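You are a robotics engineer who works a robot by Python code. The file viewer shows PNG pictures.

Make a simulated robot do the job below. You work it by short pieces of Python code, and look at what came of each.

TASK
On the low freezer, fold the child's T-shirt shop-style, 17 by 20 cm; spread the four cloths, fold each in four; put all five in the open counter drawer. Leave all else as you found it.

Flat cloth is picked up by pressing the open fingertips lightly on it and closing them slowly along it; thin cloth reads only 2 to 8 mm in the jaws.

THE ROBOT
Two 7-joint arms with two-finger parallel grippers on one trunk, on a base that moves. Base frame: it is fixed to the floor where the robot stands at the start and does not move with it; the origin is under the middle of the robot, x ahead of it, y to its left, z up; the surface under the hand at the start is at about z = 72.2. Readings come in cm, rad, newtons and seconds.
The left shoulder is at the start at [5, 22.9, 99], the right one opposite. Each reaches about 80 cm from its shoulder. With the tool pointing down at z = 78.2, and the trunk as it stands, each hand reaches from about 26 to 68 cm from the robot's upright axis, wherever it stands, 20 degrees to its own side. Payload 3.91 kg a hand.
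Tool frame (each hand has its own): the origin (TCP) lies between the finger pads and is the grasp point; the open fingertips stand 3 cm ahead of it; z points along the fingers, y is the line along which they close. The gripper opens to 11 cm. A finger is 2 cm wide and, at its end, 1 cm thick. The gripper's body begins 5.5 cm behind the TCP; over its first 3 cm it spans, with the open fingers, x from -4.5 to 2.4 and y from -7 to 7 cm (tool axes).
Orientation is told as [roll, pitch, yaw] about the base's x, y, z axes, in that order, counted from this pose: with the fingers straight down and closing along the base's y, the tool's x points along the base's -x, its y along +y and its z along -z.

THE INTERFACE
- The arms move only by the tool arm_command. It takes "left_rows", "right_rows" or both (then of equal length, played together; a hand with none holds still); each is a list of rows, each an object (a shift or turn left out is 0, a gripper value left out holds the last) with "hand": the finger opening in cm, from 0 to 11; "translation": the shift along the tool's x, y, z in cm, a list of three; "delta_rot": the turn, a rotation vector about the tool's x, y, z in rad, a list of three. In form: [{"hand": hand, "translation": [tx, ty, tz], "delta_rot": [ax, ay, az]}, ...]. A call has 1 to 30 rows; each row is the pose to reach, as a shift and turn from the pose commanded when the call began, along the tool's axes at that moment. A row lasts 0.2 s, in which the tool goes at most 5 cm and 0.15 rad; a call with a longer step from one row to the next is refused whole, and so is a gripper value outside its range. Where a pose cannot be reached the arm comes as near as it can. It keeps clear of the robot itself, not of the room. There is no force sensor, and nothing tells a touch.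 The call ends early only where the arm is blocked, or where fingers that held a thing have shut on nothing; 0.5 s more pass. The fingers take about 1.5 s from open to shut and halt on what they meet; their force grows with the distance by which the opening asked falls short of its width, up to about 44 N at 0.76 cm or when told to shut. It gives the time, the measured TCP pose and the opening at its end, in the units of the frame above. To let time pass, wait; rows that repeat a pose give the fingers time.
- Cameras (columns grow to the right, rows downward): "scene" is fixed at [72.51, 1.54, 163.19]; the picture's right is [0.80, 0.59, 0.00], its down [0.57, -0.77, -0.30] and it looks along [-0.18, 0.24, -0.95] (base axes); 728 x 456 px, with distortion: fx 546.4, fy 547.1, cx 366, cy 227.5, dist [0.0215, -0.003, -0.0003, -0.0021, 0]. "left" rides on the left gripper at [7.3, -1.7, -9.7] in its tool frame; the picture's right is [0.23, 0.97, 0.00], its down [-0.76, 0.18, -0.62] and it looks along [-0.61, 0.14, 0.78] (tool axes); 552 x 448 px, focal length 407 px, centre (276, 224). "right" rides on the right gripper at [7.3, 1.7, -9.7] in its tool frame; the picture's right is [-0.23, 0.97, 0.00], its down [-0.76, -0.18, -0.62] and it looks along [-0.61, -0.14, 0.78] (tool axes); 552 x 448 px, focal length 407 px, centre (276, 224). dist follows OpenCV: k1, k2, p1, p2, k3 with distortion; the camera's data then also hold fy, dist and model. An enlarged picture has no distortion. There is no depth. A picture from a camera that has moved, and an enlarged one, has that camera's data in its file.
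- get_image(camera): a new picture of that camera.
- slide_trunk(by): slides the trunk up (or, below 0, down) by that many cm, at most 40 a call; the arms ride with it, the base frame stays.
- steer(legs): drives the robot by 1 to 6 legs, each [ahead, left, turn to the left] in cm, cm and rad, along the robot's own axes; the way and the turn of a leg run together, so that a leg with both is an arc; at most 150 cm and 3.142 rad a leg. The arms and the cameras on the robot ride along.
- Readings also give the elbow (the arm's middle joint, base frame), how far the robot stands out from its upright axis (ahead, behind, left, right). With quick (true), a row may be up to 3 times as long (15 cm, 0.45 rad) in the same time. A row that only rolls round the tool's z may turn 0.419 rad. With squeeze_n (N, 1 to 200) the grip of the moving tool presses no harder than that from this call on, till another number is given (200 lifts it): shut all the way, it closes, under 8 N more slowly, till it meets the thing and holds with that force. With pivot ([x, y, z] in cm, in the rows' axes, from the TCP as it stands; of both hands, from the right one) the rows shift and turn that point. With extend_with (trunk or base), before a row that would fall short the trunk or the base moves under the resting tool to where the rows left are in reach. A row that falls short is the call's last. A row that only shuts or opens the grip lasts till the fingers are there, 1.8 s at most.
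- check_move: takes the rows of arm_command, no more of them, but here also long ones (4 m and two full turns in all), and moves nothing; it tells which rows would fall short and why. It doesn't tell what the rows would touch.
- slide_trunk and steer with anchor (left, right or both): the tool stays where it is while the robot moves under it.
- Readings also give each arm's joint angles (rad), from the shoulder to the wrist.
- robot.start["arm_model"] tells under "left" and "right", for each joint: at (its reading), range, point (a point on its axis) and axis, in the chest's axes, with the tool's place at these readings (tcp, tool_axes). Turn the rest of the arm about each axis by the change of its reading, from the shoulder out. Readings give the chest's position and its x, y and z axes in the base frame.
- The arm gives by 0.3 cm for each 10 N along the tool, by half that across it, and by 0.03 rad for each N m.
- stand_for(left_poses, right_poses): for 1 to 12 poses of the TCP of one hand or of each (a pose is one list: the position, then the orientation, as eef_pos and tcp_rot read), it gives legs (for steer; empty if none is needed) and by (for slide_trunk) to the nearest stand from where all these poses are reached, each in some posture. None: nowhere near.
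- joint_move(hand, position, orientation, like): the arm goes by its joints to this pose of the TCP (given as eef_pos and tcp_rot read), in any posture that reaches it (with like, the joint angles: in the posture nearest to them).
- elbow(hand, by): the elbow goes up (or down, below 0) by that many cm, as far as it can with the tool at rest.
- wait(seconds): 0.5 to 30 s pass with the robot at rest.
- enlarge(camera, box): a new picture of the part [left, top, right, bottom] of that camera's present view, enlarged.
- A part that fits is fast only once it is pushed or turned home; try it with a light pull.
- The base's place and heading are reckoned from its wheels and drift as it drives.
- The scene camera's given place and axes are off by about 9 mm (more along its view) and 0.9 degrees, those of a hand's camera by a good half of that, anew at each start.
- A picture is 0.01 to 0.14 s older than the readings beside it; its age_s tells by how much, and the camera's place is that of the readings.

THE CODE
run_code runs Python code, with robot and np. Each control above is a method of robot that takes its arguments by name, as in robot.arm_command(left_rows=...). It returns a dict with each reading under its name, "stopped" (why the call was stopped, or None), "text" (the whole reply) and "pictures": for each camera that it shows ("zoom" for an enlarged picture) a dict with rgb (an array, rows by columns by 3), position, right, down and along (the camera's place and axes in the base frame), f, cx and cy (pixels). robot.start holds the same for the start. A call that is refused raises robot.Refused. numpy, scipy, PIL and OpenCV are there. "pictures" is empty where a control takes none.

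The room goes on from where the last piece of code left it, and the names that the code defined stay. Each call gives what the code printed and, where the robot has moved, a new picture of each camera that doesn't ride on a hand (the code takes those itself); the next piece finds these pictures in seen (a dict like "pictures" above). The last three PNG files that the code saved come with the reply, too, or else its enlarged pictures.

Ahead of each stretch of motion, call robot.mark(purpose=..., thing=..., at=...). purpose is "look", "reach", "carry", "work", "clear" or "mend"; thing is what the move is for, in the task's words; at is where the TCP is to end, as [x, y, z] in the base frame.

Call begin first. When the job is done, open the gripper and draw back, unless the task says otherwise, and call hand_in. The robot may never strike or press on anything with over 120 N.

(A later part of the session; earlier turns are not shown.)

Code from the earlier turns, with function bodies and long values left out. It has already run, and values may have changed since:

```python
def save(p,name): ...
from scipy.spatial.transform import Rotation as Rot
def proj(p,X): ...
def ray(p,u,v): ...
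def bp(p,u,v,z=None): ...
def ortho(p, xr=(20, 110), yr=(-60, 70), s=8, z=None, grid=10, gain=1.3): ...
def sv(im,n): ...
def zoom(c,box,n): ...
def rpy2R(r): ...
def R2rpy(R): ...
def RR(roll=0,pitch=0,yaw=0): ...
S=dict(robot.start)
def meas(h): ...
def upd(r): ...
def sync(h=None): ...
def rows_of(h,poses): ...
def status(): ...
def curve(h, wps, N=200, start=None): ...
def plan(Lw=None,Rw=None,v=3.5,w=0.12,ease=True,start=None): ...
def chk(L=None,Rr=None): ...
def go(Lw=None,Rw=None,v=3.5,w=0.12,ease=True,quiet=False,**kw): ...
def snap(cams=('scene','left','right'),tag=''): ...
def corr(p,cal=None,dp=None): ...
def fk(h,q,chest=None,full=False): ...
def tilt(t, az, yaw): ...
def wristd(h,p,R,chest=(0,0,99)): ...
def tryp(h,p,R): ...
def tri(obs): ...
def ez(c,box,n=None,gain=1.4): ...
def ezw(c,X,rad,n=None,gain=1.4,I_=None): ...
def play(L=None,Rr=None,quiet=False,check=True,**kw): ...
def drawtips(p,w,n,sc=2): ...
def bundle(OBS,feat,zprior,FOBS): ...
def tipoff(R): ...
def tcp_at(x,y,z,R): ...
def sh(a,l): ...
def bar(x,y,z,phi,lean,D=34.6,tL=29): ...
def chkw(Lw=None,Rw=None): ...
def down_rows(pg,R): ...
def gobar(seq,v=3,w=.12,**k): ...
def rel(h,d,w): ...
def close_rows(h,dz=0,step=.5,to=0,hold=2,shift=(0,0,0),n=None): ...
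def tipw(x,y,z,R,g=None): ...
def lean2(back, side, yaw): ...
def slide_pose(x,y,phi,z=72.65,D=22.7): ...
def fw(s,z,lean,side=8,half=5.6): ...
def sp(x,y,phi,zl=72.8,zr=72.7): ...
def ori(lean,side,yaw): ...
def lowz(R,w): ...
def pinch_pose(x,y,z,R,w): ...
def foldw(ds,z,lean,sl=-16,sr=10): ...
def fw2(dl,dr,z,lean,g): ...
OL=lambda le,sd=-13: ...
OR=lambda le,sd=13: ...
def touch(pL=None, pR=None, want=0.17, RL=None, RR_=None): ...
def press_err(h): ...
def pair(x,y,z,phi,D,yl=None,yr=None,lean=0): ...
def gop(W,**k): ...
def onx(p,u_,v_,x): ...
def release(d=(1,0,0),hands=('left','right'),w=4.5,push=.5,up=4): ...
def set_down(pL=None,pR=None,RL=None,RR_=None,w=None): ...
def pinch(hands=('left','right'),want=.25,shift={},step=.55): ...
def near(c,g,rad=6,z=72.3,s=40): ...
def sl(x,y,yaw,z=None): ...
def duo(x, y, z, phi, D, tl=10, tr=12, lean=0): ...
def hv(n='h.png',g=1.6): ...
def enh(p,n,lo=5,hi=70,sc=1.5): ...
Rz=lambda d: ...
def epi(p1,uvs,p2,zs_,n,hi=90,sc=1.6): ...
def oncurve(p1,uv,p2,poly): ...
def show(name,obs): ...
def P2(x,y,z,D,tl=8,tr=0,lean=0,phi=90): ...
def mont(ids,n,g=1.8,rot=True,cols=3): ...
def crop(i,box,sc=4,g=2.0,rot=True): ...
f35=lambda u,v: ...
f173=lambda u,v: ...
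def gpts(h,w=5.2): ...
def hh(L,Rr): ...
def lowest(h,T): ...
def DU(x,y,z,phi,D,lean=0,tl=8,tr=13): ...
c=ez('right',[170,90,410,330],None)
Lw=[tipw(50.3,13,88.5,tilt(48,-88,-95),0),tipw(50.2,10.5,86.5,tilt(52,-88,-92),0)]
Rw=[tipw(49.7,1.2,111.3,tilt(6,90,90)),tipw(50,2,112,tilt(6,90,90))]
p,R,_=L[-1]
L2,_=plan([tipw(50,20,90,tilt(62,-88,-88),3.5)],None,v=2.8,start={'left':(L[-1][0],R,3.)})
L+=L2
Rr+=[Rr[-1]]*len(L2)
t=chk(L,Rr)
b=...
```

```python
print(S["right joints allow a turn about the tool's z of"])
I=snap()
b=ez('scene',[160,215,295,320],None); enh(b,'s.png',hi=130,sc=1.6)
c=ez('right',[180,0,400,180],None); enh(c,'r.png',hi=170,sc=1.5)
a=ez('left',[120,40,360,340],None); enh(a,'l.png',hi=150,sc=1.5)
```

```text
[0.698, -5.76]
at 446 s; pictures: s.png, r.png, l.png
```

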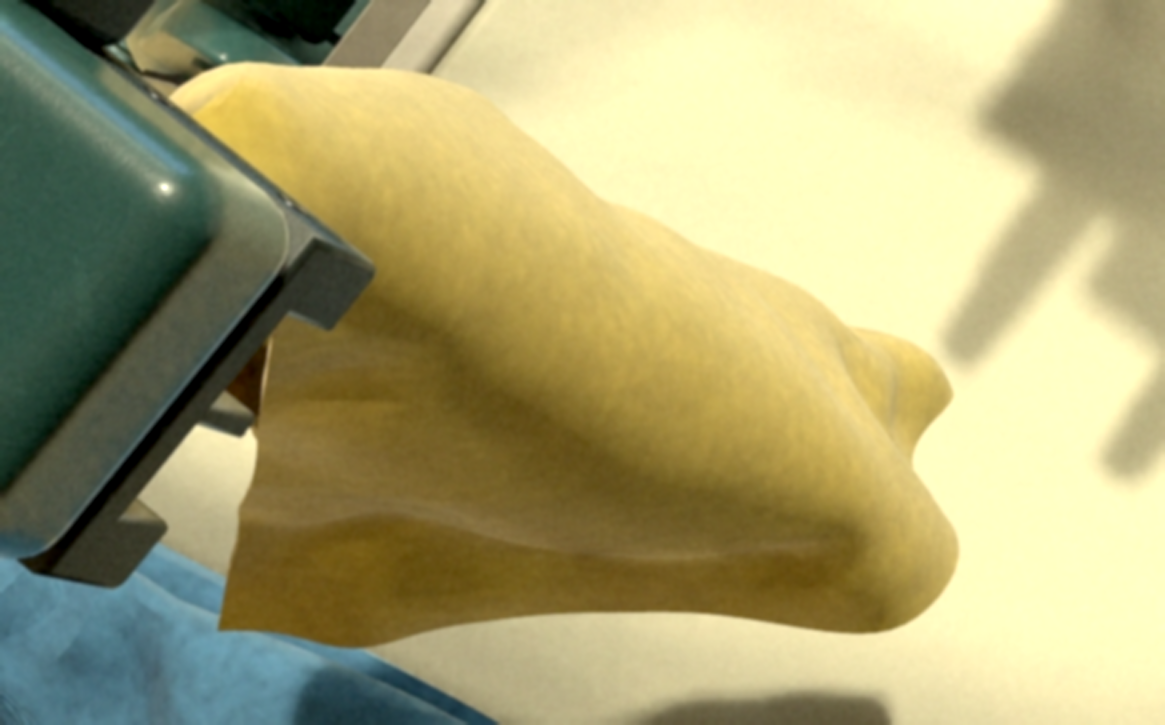

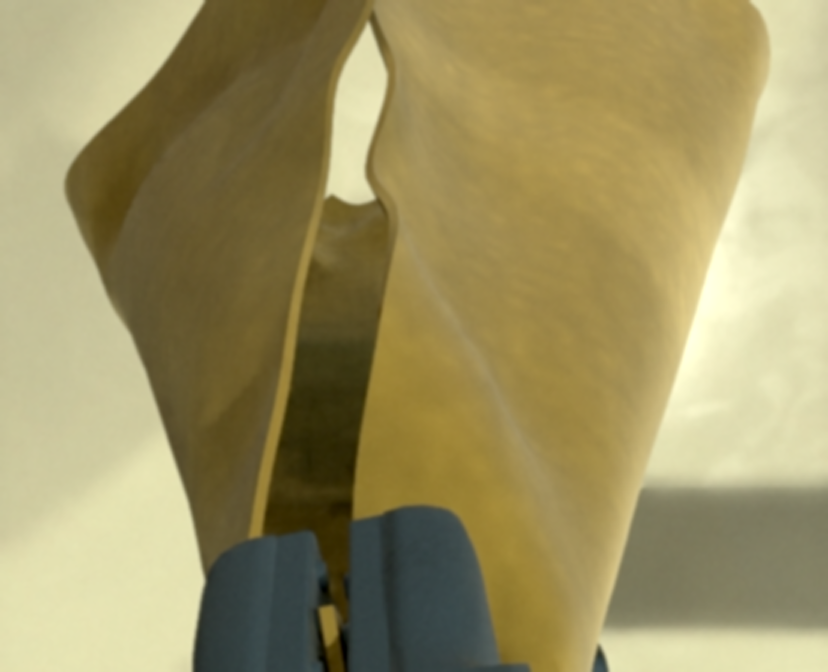

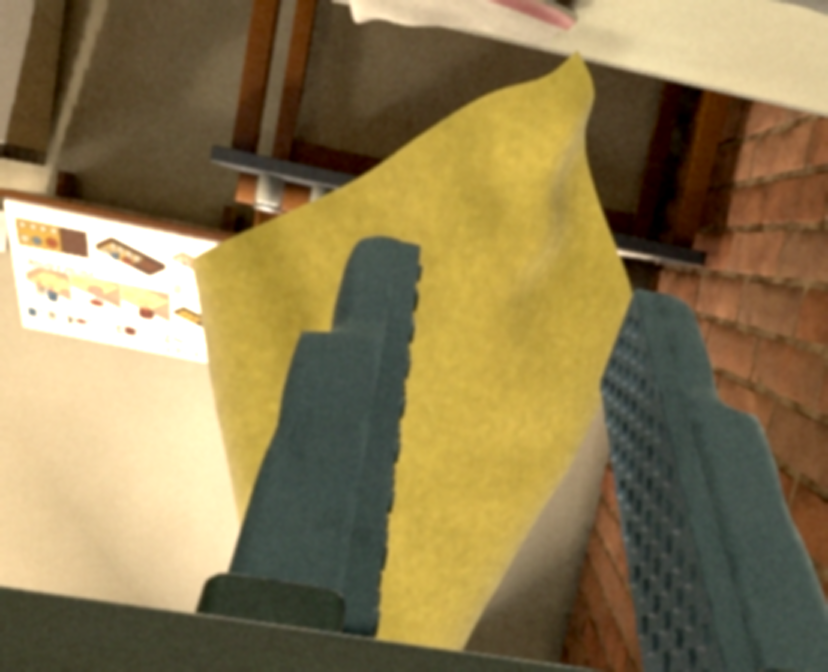

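```python
B_=corr(b); pr,Rr_=meas('right'); Dp=pr+0.7*Rr_[:,2]+1.3*Rr_[:,0]; print(Dp)
for nm,uv in dict(C=(220,628),e1=(380,645),e2=(620,612),fold=(900,628),s1=(240,515),s2=(262,400)).items():
    print(nm,[(z,np.round(bp(B_,uv[0]/1.6,uv[1]/1.6,z),1)[:2].tolist(),round(float(np.linalg.norm(bp(B_,uv[0]/1.6,uv[1]/1.6,z)-Dp)),1)) for z in (86,88,90,92,94,97,100)])
print(np.round(S['right_joint angles'],2)); print([ (j['range']) for j in robot.start['arm_model']['right']['joints']] if 'joints' in robot.start['arm_model']['right'] else robot.start['arm_model']['right'])
```

```text
[ 49.90618547   0.43136744 113.92639553]
C [(86, [44.9, -4.2], 28.8), (88, [45.6, -4.1], 26.7), (90, [46.3, -3.9], 24.6), (92, [47.1, -3.8], 22.5), (94, [47.8, -3.6], 20.4), (97, [48.9, -3.4], 17.4), (100, [50.0, -3.1], 14.4)]
e1 [(86, [47.7, -2.5], 28.2), (88, [48.3, -2.4], 26.1), (90, [49.0, -2.3], 24.1), (92, [49.7, -2.2], 22.1), (94, [50.3, -2.1], 20.1), (97, [51.3, -1.9], 17.1), (100, [52.3, -1.8], 14.3)]
e2 [(86, [51.1, 0.9], 28.0), (88, [51.7, 0.9], 26.0), (90, [52.2, 0.9], 24.0), (92, [52.8, 1.0], 22.1), (94, [53.4, 1.0], 20.2), (97, [54.2, 1.0], 17.5), (100, [55.1, 1.0], 14.9)]
fold [(86, [55.8, 4.1], 28.8), (88, [56.3, 4.0], 26.9), (90, [56.7, 3.9], 25.1), (92, [57.2, 3.9], 23.4), (94, [57.6, 3.8], 21.6), (97, [58.3, 3.7], 19.2), (100, [58.9, 3.6], 16.9)]
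s1 [(86, [43.6, -2.3], 28.8), (88, [44.4, -2.2], 26.6), (90, [45.2, -2.1], 24.5), (92, [45.9, -2.0], 22.4), (94, [46.7, -1.9], 20.3), (97, [47.8, -1.7], 17.2), (100, [49.0, -1.6], 14.1)]
s2 [(86, [42.4, -0.2], 28.9), (88, [43.2, -0.2], 26.8), (90, [43.9, -0.1], 24.7), (92, [44.7, -0.1], 22.5), (94, [45.5, -0.0], 20.4), (97, [46.7, 0.0], 17.2), (100, [47.9, 0.1], 14.1)]
[ 2.46 -0.09 -2.25  1.13 -0.39  1.41  2.4 ]
{'at': [1.8202, 0.17698, -1.50517, 1.40324, -1.33832, 1.71758, -1.89124], 'range': [[-1.15192, 2.96706], [-0.40143, 2.56563], [-2.56563, 2.56563], [0.03491, 2.51327], [-2.86234, 2.86234], [-2.00713, 2.00713], [-3.00197, 3.00197]], 'point': [[5.0, -16.46, 0.0], [5.0, -22.9, 0.0], [13.87, -24.54, 2.26], [34.88, -26.39, 7.75], [39.69, -18.05, 9.59], [46.04, 1.11, 12.57], [46.0, 1.12, 7.07]], 'axis': [[0.0, -1.0, 0.0], [0.2469, 0.0, -0.969], [0.9539, -0.176, 0.243], [-0.2575, -0.0646, 0.9641], [0.311, 0.9391, 0.146], [-0.9496, 0.3134, 0.0063], [-0.0061, 0.0017, -1.0]], 'slides': [False, False, False, False, False, False, False], 'tcp': [45.92, 1.14, -6.43], 'tool_axes': [[-1.0, -0.0017, 0.0061], [-0.0017, 1.0, 0.0017], [-0.0061, 0.0017, -1.0]]}
at 446 s; pictures: none, as the robot has not moved
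```

```python
Rw=[tipw(50,2,112,tilt(6,90,165)),tipw(50,2,112,tilt(6,90,245)),tipw(50,2,112,tilt(6,90,320))]
Lw=[tipw(49.5,20,90,tilt(63,-88,-88)),tipw(49,19.5,90,tilt(65,-88,-88)),tipw(48,19,90,tilt(66,-88,-88))]
L,Rr=plan(Lw,Rw,v=3,w=.135); t=chk(L,Rr); print(t,len(Rr))
if 'every row' in t:
    robot.mark(purpose='work',thing='yellow cloth',at=[50,1.7,115])
    play(L,Rr)
    upd(robot.wait(seconds=3))
    I=snap(); hv('h.png',1.5)
    b=ezw('scene',[49,4,92],13); enh(b,'s.png',hi=140,sc=1.5)
```

```text
right hand would fall short: row 23, 24, 25, 26, 27, 28, 29, 30 (row 23: joint 3, 7 at its end (1 is at the shoulder); short by 0.1 cm and 2.304 rad; another posture of the arm reaches the last pose; with extend_with the robot looks for a place from which the rows are in reach) 31
at 446 s; pictures: scene
```

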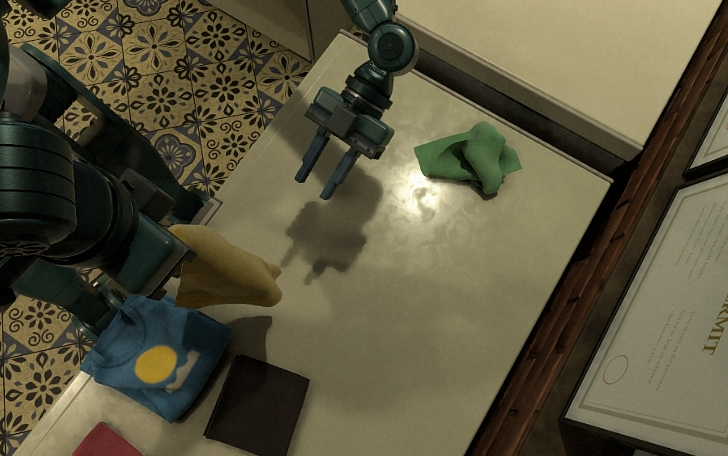

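```python
robot.mark(purpose='work',thing='yellow cloth',at=[50,1.7,115])
play(L[:19],Rr[:19],quiet=True); play(L[19:],Rr[19:])
upd(robot.wait(seconds=3))
I=snap(); hv('h.png',1.5)
b=ezw('scene',[49,4,92],13); enh(b,'s.png',hi=140,sc=1.5)
```

```text
left pos [47.93 21.72 91.18] rpy [ -0.3 -66.1 -87.9] w 3.35 err [ 0.02  0.03 -0.02] aerr 0.004 elb [19.99, 48.0, 107.51]
  right pos [ 49.89   1.67 114.78] rpy [  4.7   3.7 -40.1] w 0.2 err [-0.11 -0.02 -0.15] aerr 0.005 elb [35.91, -25.93, 126.41]
  t 453.7 chest [3.83, -3.69, 111.04] base [4.17, -3.47, 0.001]
at 457 s; pictures: scene, h.png, s.png
```

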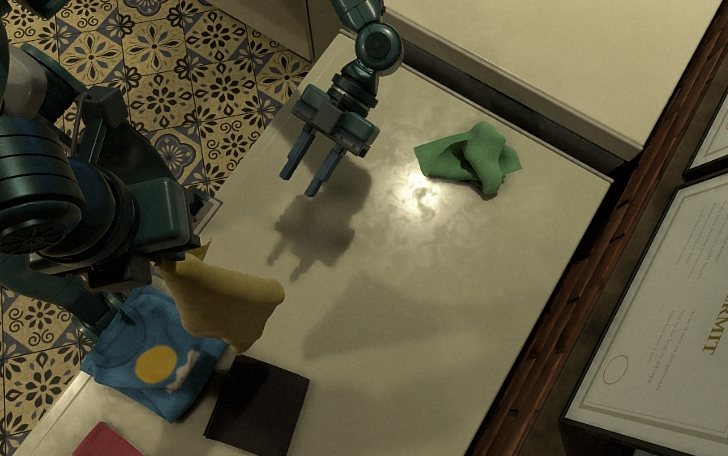

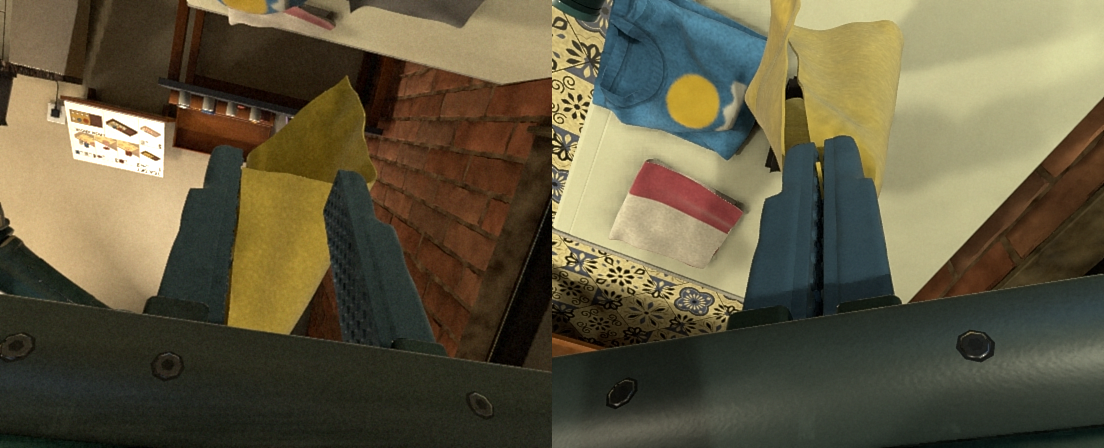

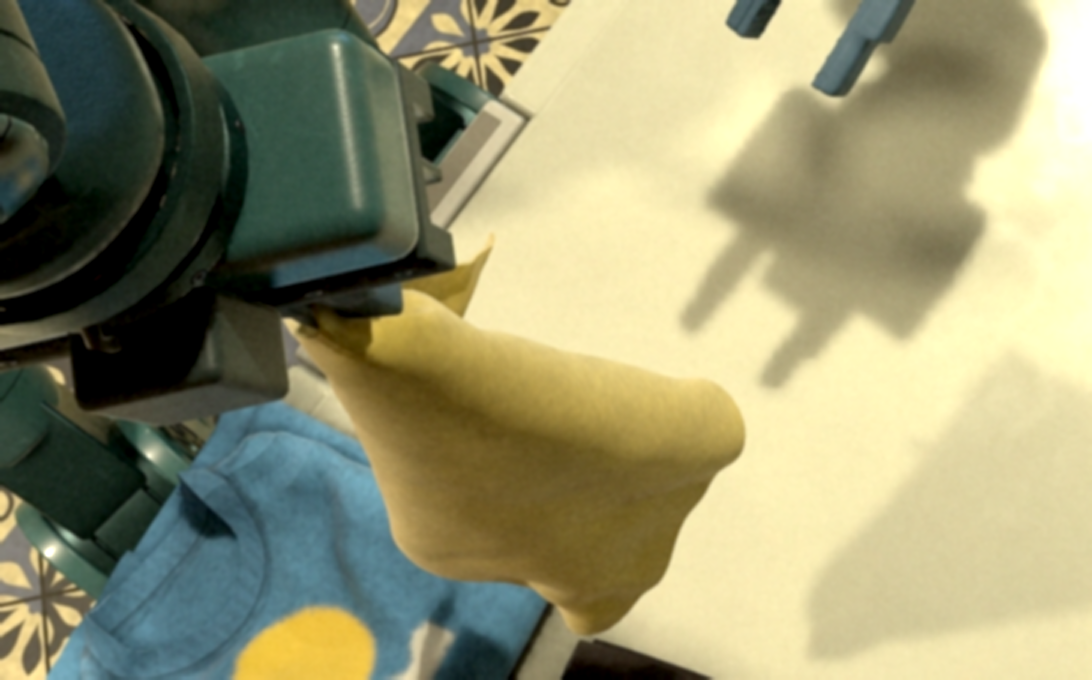

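```python
I=snap()
b=ez('scene',[170,225,240,285],None); enh(b,'s.png',hi=130,sc=1.3)
c=ez('right',[190,0,330,130],None); enh(c,'r.png',hi=170,sc=1.5)
a=ez('left',[205,120,335,260],None); enh(a,'l.png',hi=150,sc=1.8)
```

```text
at 457 s; pictures: s.png, r.png, l.png
```

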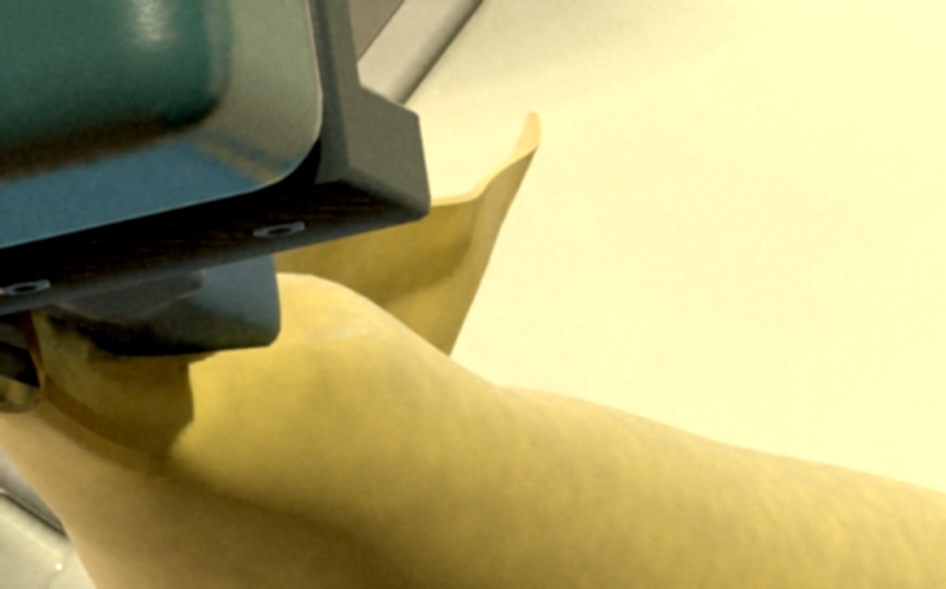

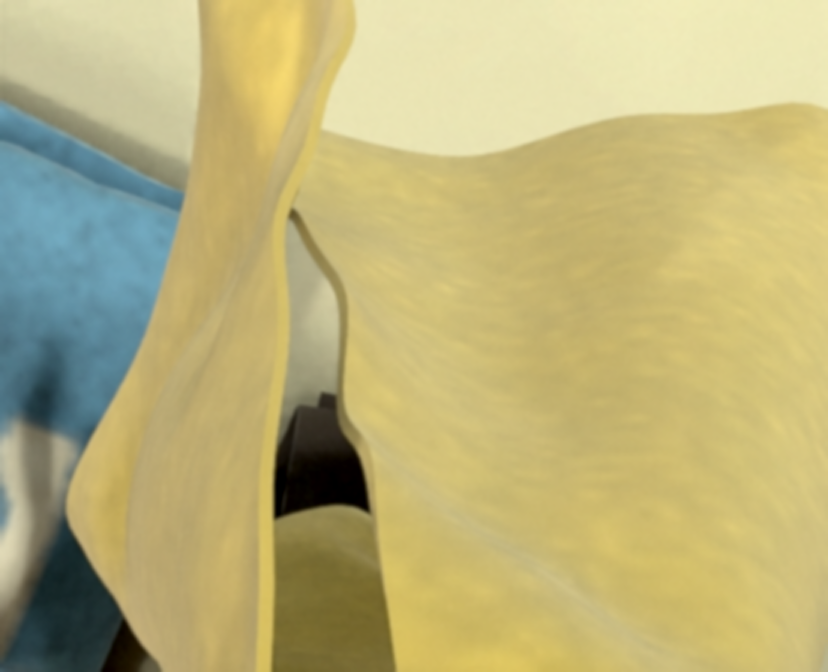

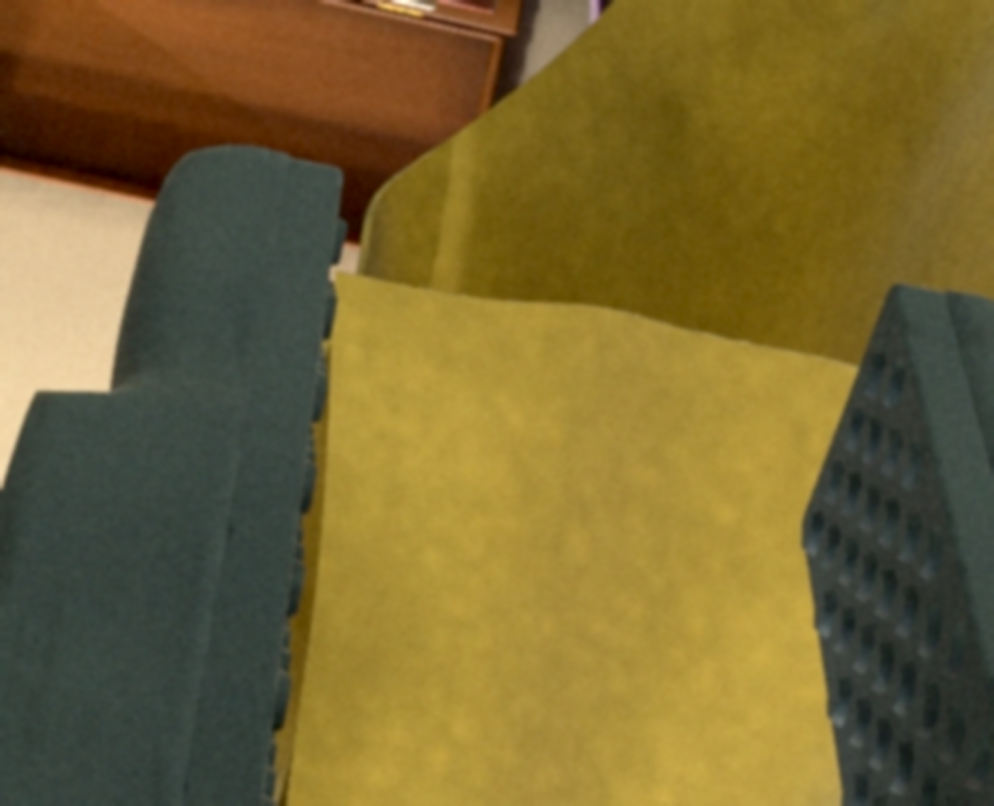

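```python
A_,B_,C_=corr(a),corr(b),corr(c); pr,Rr_=meas('right'); Dp=pr+0.7*Rr_[:,2]+1.3*Rr_[:,0]
inner_b=[(250/1.5,110/1.5),(325/1.5,130/1.5),(460/1.5,157/1.5),(620/1.5,117/1.5),(800/1.5,102/1.5)]
for uv in ((337,272),(590,307),(855,367)):
    X,e=oncurve(A_,(uv[0]/1.8,uv[1]/1.8),C_,inner_b); print('inner',X,e,np.linalg.norm(X-Dp))
for z in (89,90,91,92,93,94):
    X=bp(B_,535/1.3,112/1.3,z); print(z,np.round(X,1),round(np.linalg.norm(X-Dp),1),np.round(proj(A_,X)*1.8),np.round(proj(C_,X)*1.5))
side=[(352/1.5,30/1.5),(320/1.5,110/1.5),(285/1.5,220/1.5),(275/1.5,400/1.5),(263/1.5,670/1.5)]
for uv in ((515,155),(470,198),(432,203)): print('side',oncurve(B_,(uv[0]/1.3,uv[1]/1.3),C_,side))
bot=[(200/1.5,0),(195/1.5,140/1.5),(150/1.5,330/1.5),(68/1.5,500/1.5)]
for uv in ((510,205),(480,280),(452,355)): print('bot',oncurve(B_,(uv[0]/1.3,uv[1]/1.3),C_,bot))
```

```text
inner [47.51  2.42 91.66] 0.01 22.563795427124504
inner [50.62  4.19 91.26] 0.0 23.040257818057896
inner [53.43  6.8  91.06] 0.01 23.933696765992863
89 [43.3  6.2 89. ] 26.0 [28.  8.] [ 172. -357.]
90 [43.7  6.1 90. ] 25.0 [ 50. 105.] [ 191. -333.]
91 [44.1  6.1 91. ] 23.9 [ 72. 199.] [ 211. -308.]
92 [44.5  6.  92. ] 22.9 [ 93. 291.] [ 231. -282.]
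93 [44.9  6.  93. ] 21.8 [113. 381.] [ 253. -255.]
94 [45.3  5.9 94. ] 20.8 [133. 468.] [ 276. -227.]
side (array([47.41,  4.8 , 98.91]), 0.26)
side (array([47.38,  4.31, 98.84]), 0.0)
side (array([47.4 ,  3.95, 99.69]), 0.0)
bot (array([46.12,  4.07, 95.16]), 0.68)
bot (array([45.99,  3.51, 93.43]), 0.28)
bot (array([46.07,  2.82, 92.34]), 0.01)
at 457 s; pictures: none, as the robot has not moved
```

```python
Lw=[tipw(44.5,15.5,91.3,tilt(73,-77,-77),3.3),tipw(42.6,10.5,92.4,tilt(80,-66,-66),3.2)]
L,_=plan(Lw,None,v=2.5); t=chk(L,None); print(t,len(L),np.round(S['left_joint angles'],2))
if 'every row' in t:
    robot.mark(purpose='reach',thing='yellow cloth',at=[41.4,13.2,92.9])
    play(L,None)
    I=snap()
    b=ez('scene',[165,190,275,290],None); enh(b,'s.png',hi=130,sc=1.3)
    a=ez('left',[170,90,400,330],None); enh(a,'l.png',hi=150,sc=1.8); print(np.round(S['left_joint angles'],2))
```

```text
every row is in reach 6 [ 1.27  1.25 -1.57  1.61  2.7  -1.09 -1.68]
  left pos [41.47 13.21 92.93] rpy [ -0.  -79.9 -66. ] w 3.35 err [0.05 0.06 0.02] aerr 0.001 elb [12.2, 49.41, 104.6]
  right pos [ 49.89   1.66 114.79] rpy [  4.8   3.8 -40.2] w 0.2 err [-0.11 -0.03 -0.14] aerr 0.007 elb [35.89, -26.02, 126.4]
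  t 458.6 chest [3.83, -3.7, 111.04] base [4.17, -3.47, 0.001]
[ 0.27  1.38 -0.75  2.2   2.88 -0.37 -1.82]
at 459 s; pictures: scene, s.png, l.png
```

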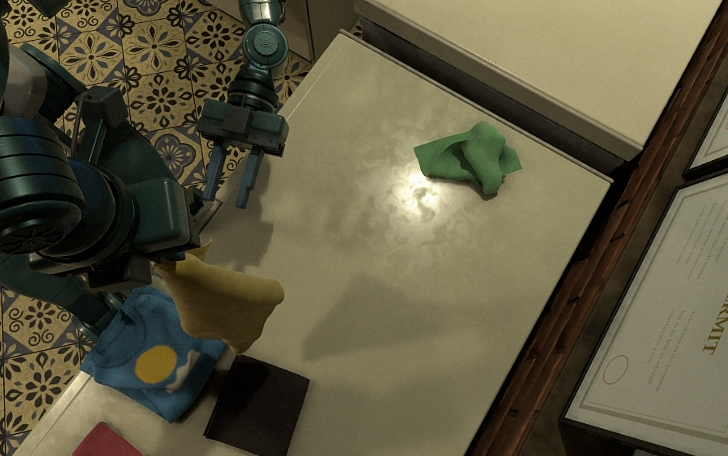

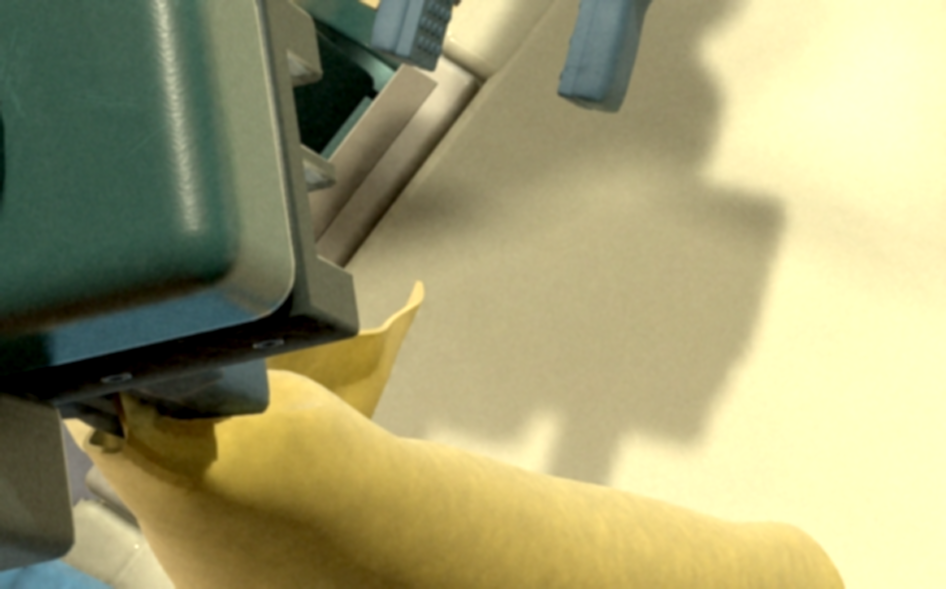

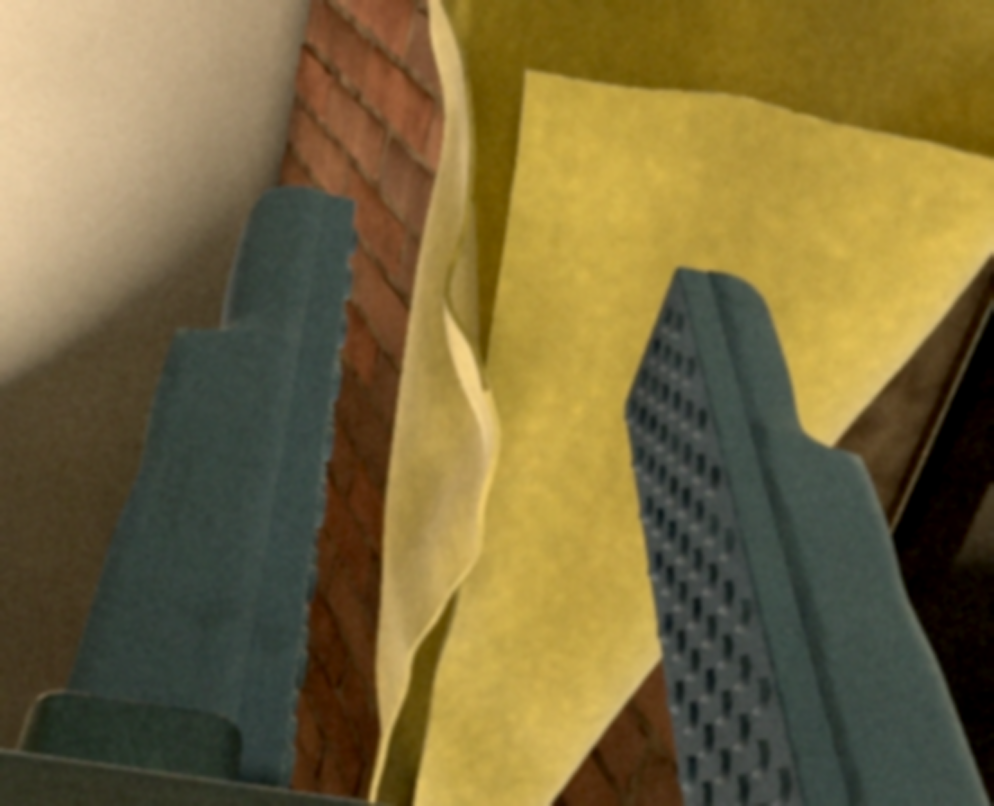

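```python
A_,B_=corr(a),corr(b)
X,e=tri([(A_,445/1.8,305/1.8),(B_,418/1.3,282/1.3)]); print(X,e,np.linalg.norm(X-Dp))
pl,Rl=meas('left'); print(Rl.T@(X-pl))
side=[(445/1.8,305/1.8),(495/1.8,430/1.8),(478/1.8,555/1.8),(415/1.8,655/1.8),(375/1.8,800/1.8)]
for uv in ((408,306),(380,329),(358,331)): print('side',oncurve(B_,(uv[0]/1.3,uv[1]/1.3),A_,side))
bot=[(445/1.8,305/1.8),(462/1.8,235/1.8),(468/1.8,120/1.8),(440/1.8,0)]
for uv in ((408,330),(390,370),(373,417)): print('bot',oncurve(B_,(uv[0]/1.3,uv[1]/1.3),A_,bot))
u_=np.array([np.cos(np.radians(-66)),np.sin(np.radians(-66)),0])
T_=X+2.6*u_+[0,0,.5]; print(T_)
print(chkw([tipw(*T_,tilt(80,-66,-66))],None))
```

```text
[45.31251048  5.55058835 94.57808975] [0.33, 0.33] 20.15075776079035
[-3.11977994  0.39565248  8.13990821]
side (array([46.84,  4.99, 97.18]), 0.02)
side (array([46.31,  4.31, 96.13]), 0.0)
side (array([ 47.88,   3.83, 100.86]), 0.0)
bot (array([45.13,  4.81, 92.02]), 0.06)
bot (array([45.58,  3.89, 92.25]), 0.0)
bot (array([46.25,  2.84, 92.89]), 0.0)
[46.37002575  3.17537016 95.07808975]
every row is in reach
at 459 s; pictures: scene
```

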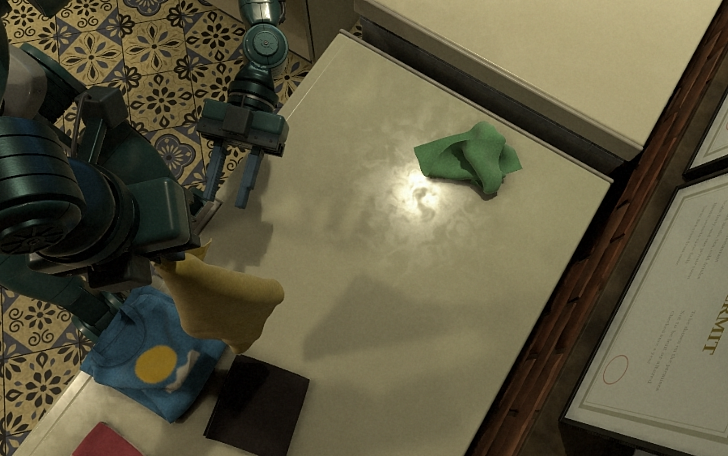

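```python
a2=ez('left',[235,100,325,260],None)
epi(B_,[(418/1.3,282/1.3),(422/1.3,302/1.3),(380/1.3,329/1.3)],corr(a2),[90,91,92,93,94,95,96,97,98],'e.png',hi=170,sc=2.2)
print(proj(corr(a2),[47.51,2.42,91.66])*2.2)
```

```text
[714.11729199  61.41224475]
at 459 s; pictures: e.png
```

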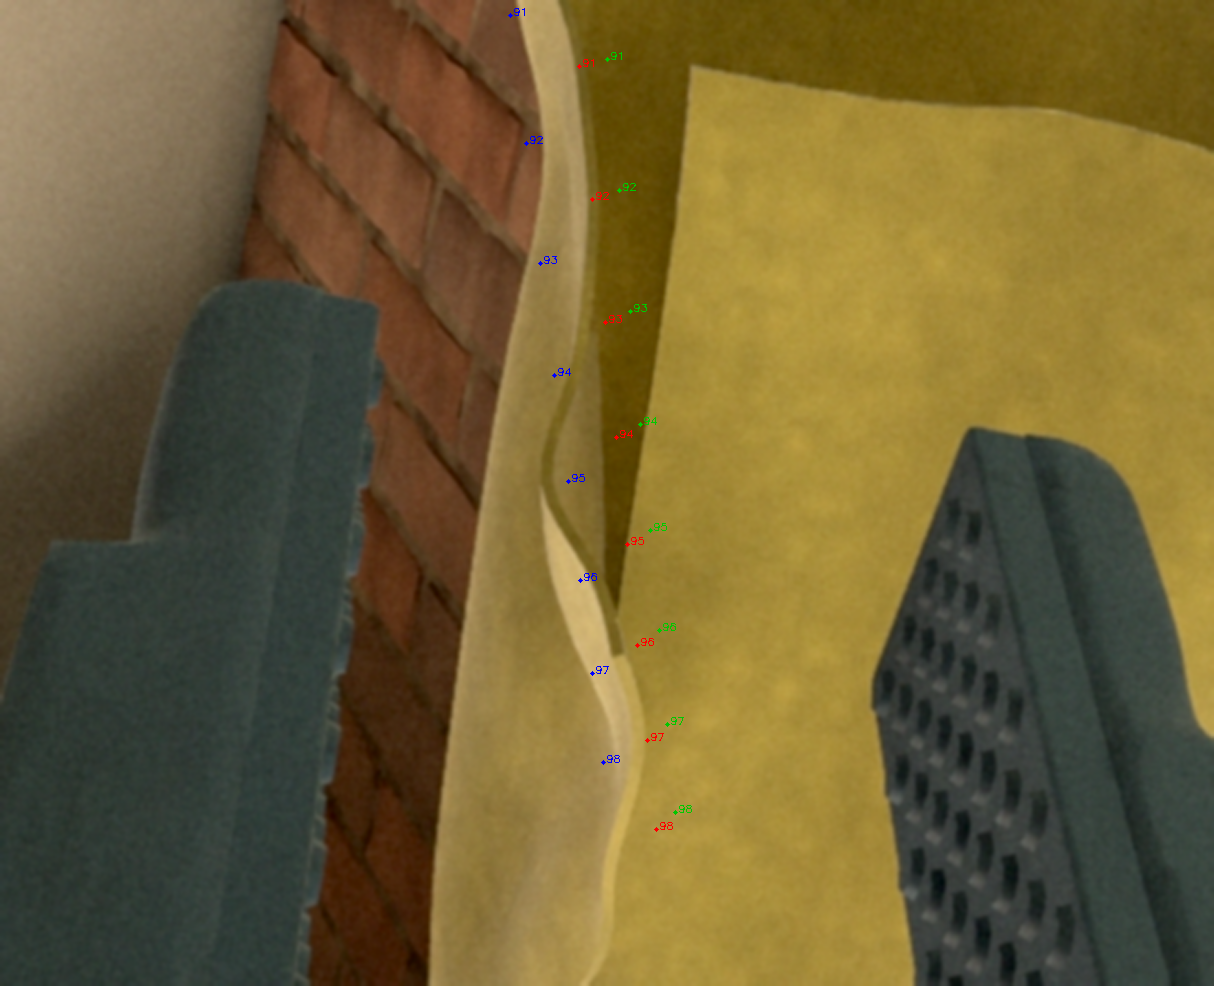

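```python
X,e=tri([(corr(a2),618/2.2,655/2.2),(B_,418/1.3,282/1.3)]); print(X,e)
d=ray(corr(a2),618/2.2,655/2.2); c0=corr(a2)['position']; X=c0+d*((X-c0)@d); print(X)
T_=X+2.1*u_+[0,0,-.2]
Lw=[tipw(*(X-1.8*u_+[0,0,0]),tilt(80,-66,-66),2.8),tipw(*T_,tilt(80,-66,-66),2.7)]
L,_=plan(Lw,None,v=2.0); t=chk(L,None); print(t,len(L),hh(L,None).min())
if 'every row' in t:
    robot.mark(purpose='reach',thing='yellow cloth',at=list(np.round(Lw[-1][0],1)))
    play(L,None)
    I=snap()
    b=ez('scene',[165,200,255,290],None); enh(b,'s.png',hi=130,sc=1.3)
    a=ez('left',[190,90,390,330],None); enh(a,'l.png',hi=150,sc=1.6)
    c=ez('right',[190,0,330,130],None); enh(c,'r.png',hi=170,sc=1.2)
```

```text
[46.166831    5.54248624 96.11298043] [0.09, 0.09]
[46.092332    5.50867185 96.14075137]
every row is in reach 6 13.6
  left pos [45.7   6.26 96.48] rpy [ -0.1 -80.  -66.1] w 2.74 err [-0.06  0.02  0.03] aerr 0.004 elb [19.59, 46.89, 101.81]
  right pos [ 49.88   1.67 114.79] rpy [  4.8   3.7 -40.2] w 0.2 err [-0.12 -0.02 -0.14] aerr 0.007 elb [35.8, -25.92, 126.29]
  t 460.2 chest [3.84, -3.71, 110.9] base [4.17, -3.47, 0.001]
at 460 s; pictures: scene, s.png, l.png, r.png
```

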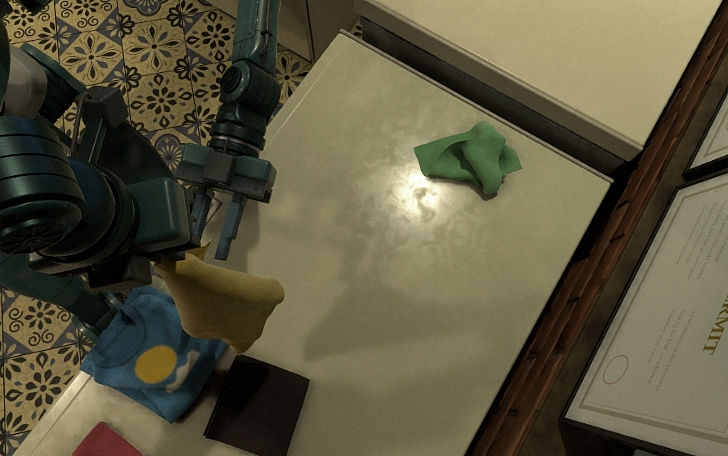

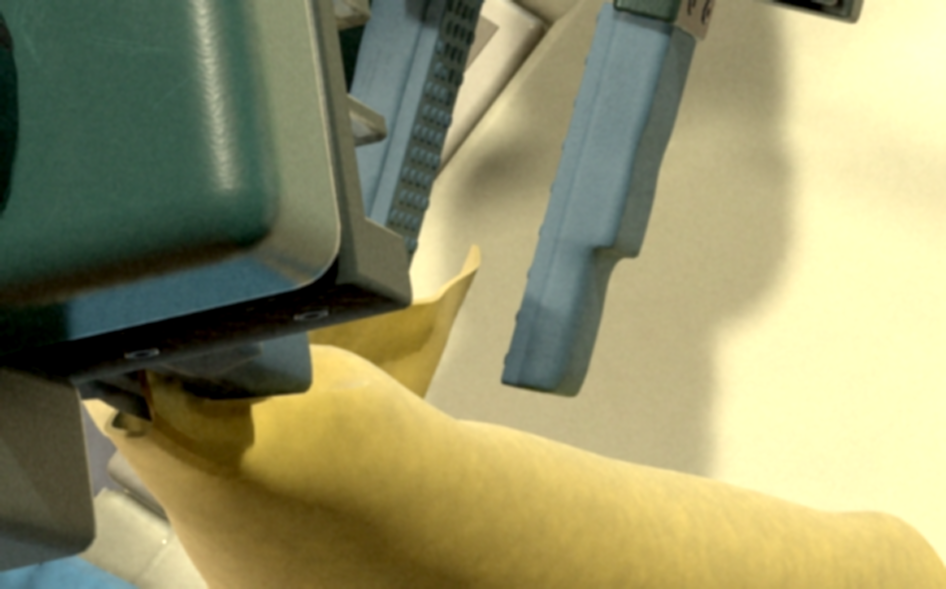

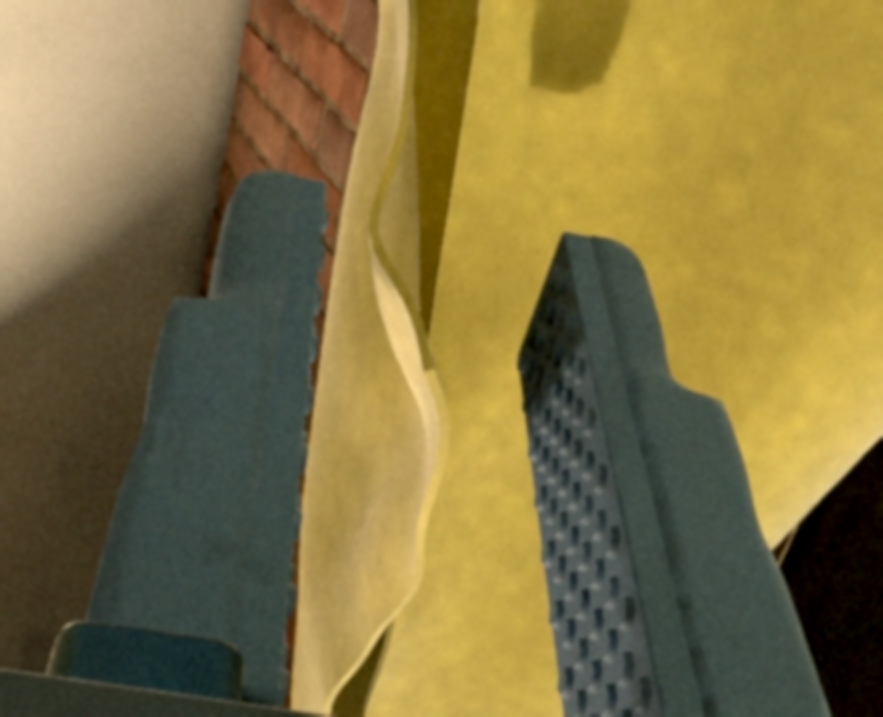

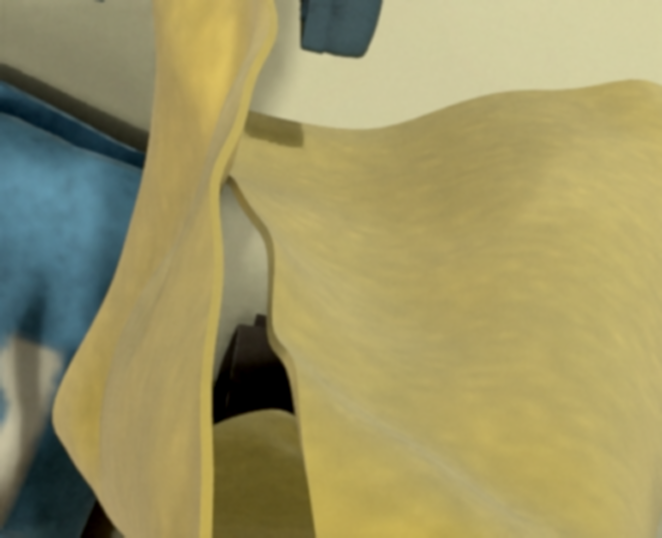

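```python
robot.mark(purpose='work',thing='yellow cloth',at=[43,26.5,100.7])
play(close_rows('left',step=.7,hold=1,shift=.3*u_),None)
assert S['left_gripper_width']>.08
oR=np.array([1.3,0,.7]); oL=np.array([0,0,.55])
def cw(x,y,z,R,o,g=None): return (np.array([x,y,z])-R@o,R,g)
Lw=[cw(45,12,97,tilt(68,-74,-74),oL),cw(44,20,99,tilt(50,-84,-84),oL),cw(43,25.8,100,tilt(35,-90,-90),oL)]
Rw=[cw(48,2,111,tilt(8,90,245),oR),cw(45,2.3,105,tilt(16,90,170),oR),cw(43,2.7,100,tilt(30,90,95),oR)]
L,Rr=plan(Lw,Rw,v=3,w=.135); print(len(L),hh(L,Rr).min())
print(np.round([np.linalg.norm(a_[0]+a_[1]@oL-b_[0]-b_[1]@oR) for a_,b_ in zip(L,Rr)],1))
print(chk(L[:19],Rr[:19]))
```

```text
left pos [45.88  5.96 96.46] rpy [  0.2 -80.  -66.4] w 0.2 err [-0.01 -0.01  0.01] aerr 0.003 elb [19.91, 46.8, 101.8]
  right pos [ 49.89   1.66 114.79] rpy [  4.8   3.8 -40.2] w 0.2 err [-0.11 -0.03 -0.14] aerr 0.007 elb [35.8, -25.92, 126.29]
  t 462.0 chest [3.85, -3.71, 110.9] base [4.17, -3.47, 0.001]
31 13.2
[18.4 18.3 18.2 18.  17.9 17.8 17.7 17.6 17.5 17.5 17.5 17.4 17.4 17.4 17.4 17.5 17.6 17.9 18.2 18.6 19.  19.4 19.9 20.4 20.8 21.3 21.8 22.2 22.6 23.  23.1]
every row is in reach
at 462 s; pictures: scene
```

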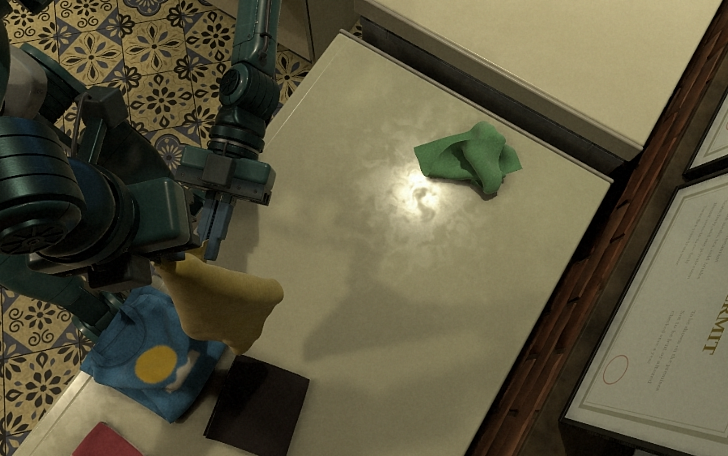

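```python
Lw=[cw(45,13.5,98,tilt(68,-74,-74),oL),cw(44,21.5,100,tilt(50,-84,-84),oL),cw(43,27.3,101,tilt(35,-90,-90),oL)]
Rw=[cw(48,3.5,112,tilt(8,90,245),oR),cw(45,4.2,106.5,tilt(16,90,170),oR),cw(43,4.2,101,tilt(30,90,95),oR)]
L,Rr=plan(Lw,Rw,v=3,w=.135)
play(L[:19],Rr[:19],quiet=True); play(L[19:],Rr[19:])
upd(robot.wait(seconds=1))
I=snap(); hv('h.png',1.5)
b=ezw('scene',[43,16,90],20); enh(b,'s.png',hi=140,sc=1.6)
print(np.round(S['left_joint angles'],2),np.round(S['right_joint angles'],2),S["right joints allow a turn about the tool's z of"])
```

```text
left pos [ 43.03  27.65 101.49] rpy [  0.1 -35.  -89.9] w 0.2 err [0.03 0.03 0.04] aerr 0.003 elb [16.1, 49.4, 108.99]
  right pos [ 42.89   4.92 102.06] rpy [ -2.9 -29.9  95.7] w 0.2 err [ 0.   -0.05 -0.19] aerr 0.002 elb [30.8, -28.09, 132.9]
  t 469.5 chest [3.85, -3.7, 110.95] base [4.17, -3.47, 0.001]
[ 1.14  1.38 -0.89  1.86  2.11 -1.55 -1.05] [ 2.4   0.1  -2.25  1.79 -0.35  0.57  2.35] [1.222, -5.934]
at 471 s; pictures: scene, h.png, s.png
```

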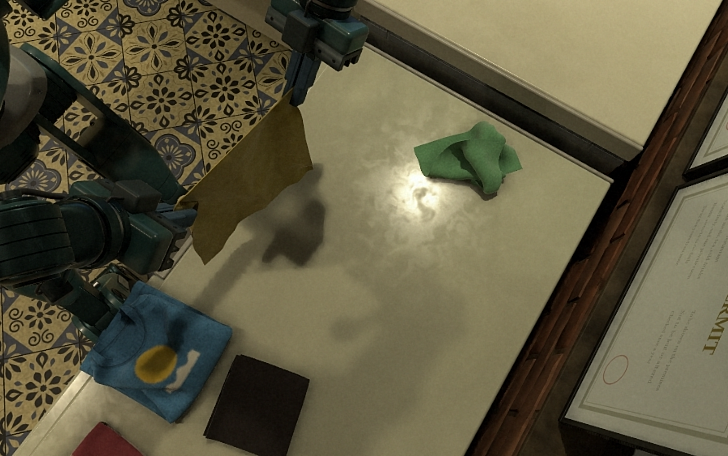

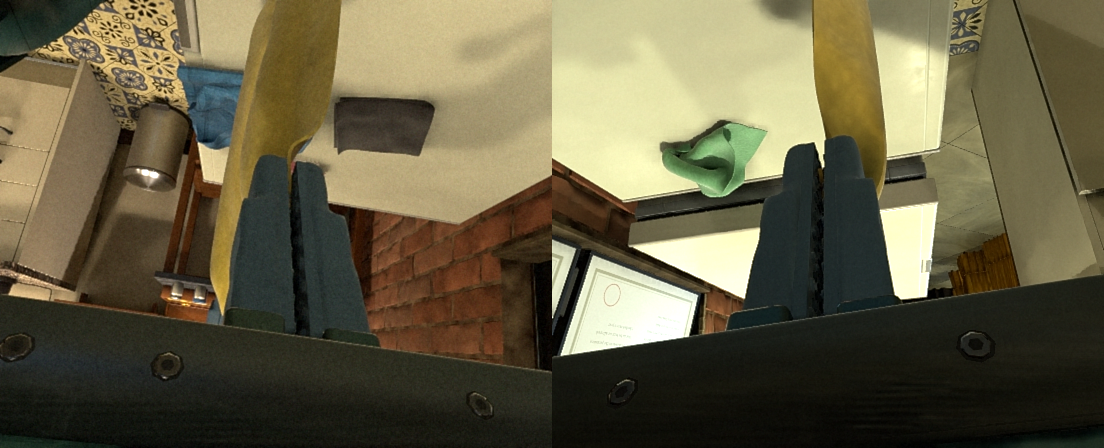

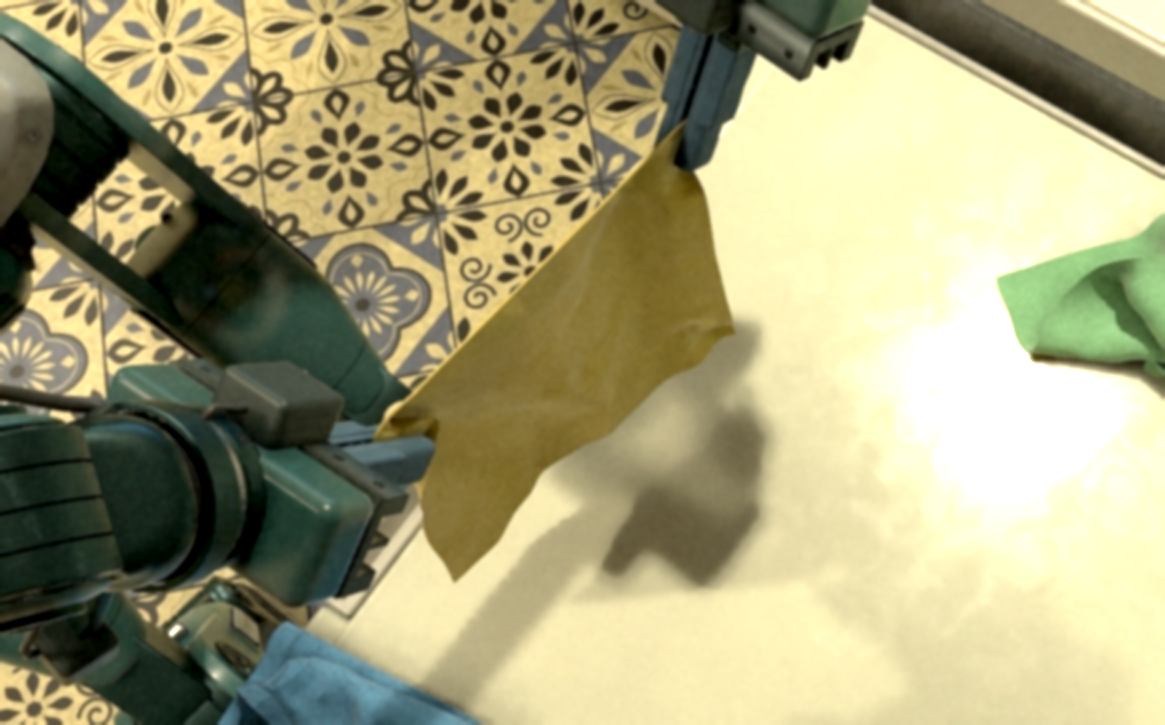

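```python
def CW(x,y,z,D,lean=0,tl=35,tr=30,phi=90,yr=5):
    u_=np.array([np.cos(np.radians(phi)),np.sin(np.radians(phi)),0]); M=np.array([x,y,z]); Q=Rot.from_rotvec(-np.radians(lean)*u_).as_matrix()
    return cw(*(M+D/2*u_),Q@tilt(tl,phi+180,phi-180),oL),cw(*(M-D/2*u_),Q@tilt(tr,phi,phi+yr),oR)
W=[CW(31,14.5,100.5,22.9,-12),CW(28,13,93,22.9,-18),CW(36,12.7,83,22.9,-18,33,28),CW(47,12.5,78,22.9,-16,32,28),CW(59,12.5,75.3,22.9,-10,30,30)]
L,Rr=plan([w[0] for w in W],[w[1] for w in W],v=2.8); t=chk(L,Rr); print(t,len(L),lowest('left',L)[-6:],lowest('right',Rr)[-6:])
```

```text
every row is in reach 22 [75.1 74.3 73.7 73.1 72.7 72.6] [75.8 75.1 74.4 73.9 73.5 73.4]
at 471 s; pictures: scene
```

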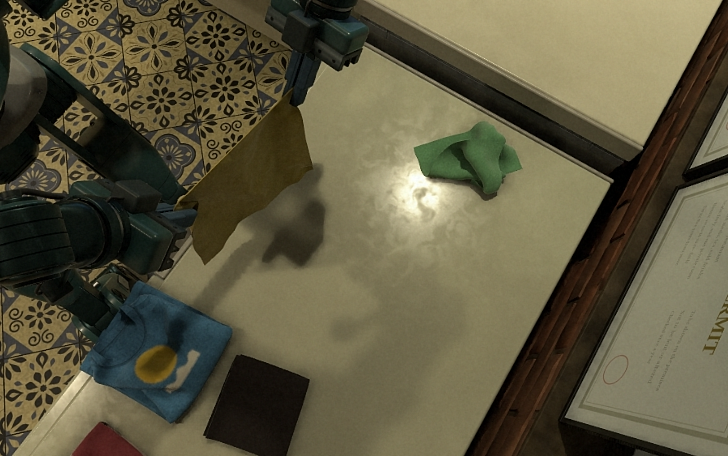

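```python
W[-1]=(cw(59,23.95,75.7,Rot.from_rotvec(np.radians([0,10,0])).as_matrix()@tilt(30,270,-90),oL),CW(59,12.5,75.1,22.9,-10,30,30)[1])
L,Rr=plan([w[0] for w in W],[w[1] for w in W],v=2.8); print(lowest('left',L)[-3:],lowest('right',Rr)[-3:])
robot.mark(purpose='work',thing='yellow cloth',at=[59,24,76.2])
play(L,Rr)
I=snap(); hv('h.png',1.5)
sv(ortho(corr(I['scene']),(28,66),(-6,32),s=22,z=72.3,grid=2,gain=1.5),'o.png')
print(np.round(S['right_joint angles'],2),S["right joints allow a turn about the tool's z of"])
```

```text
[73.3 73.  73. ] [73.8 73.3 73.2]
  left pos [59.1  24.2  76.17] rpy [-11.8 -29.4 -84.1] w 0.2 err [ 0.02 -0.02  0.  ] aerr 0.005 elb [33.0, 35.32, 99.8]
  right pos [59.05  1.78 76.18] rpy [  8.5 -30.4  89.8] w 0.2 err [-0.06 -0.04 -0.17] aerr 0.006 elb [39.1, -22.6, 105.42]
  t 475.5 chest [3.85, -3.7, 110.97] base [4.16, -3.47, 0.001]
[ 1.43 -0.08 -2.21  0.63 -0.5   0.98  1.86] [1.222, -4.887]
at 476 s; pictures: scene, h.png, o.png
```

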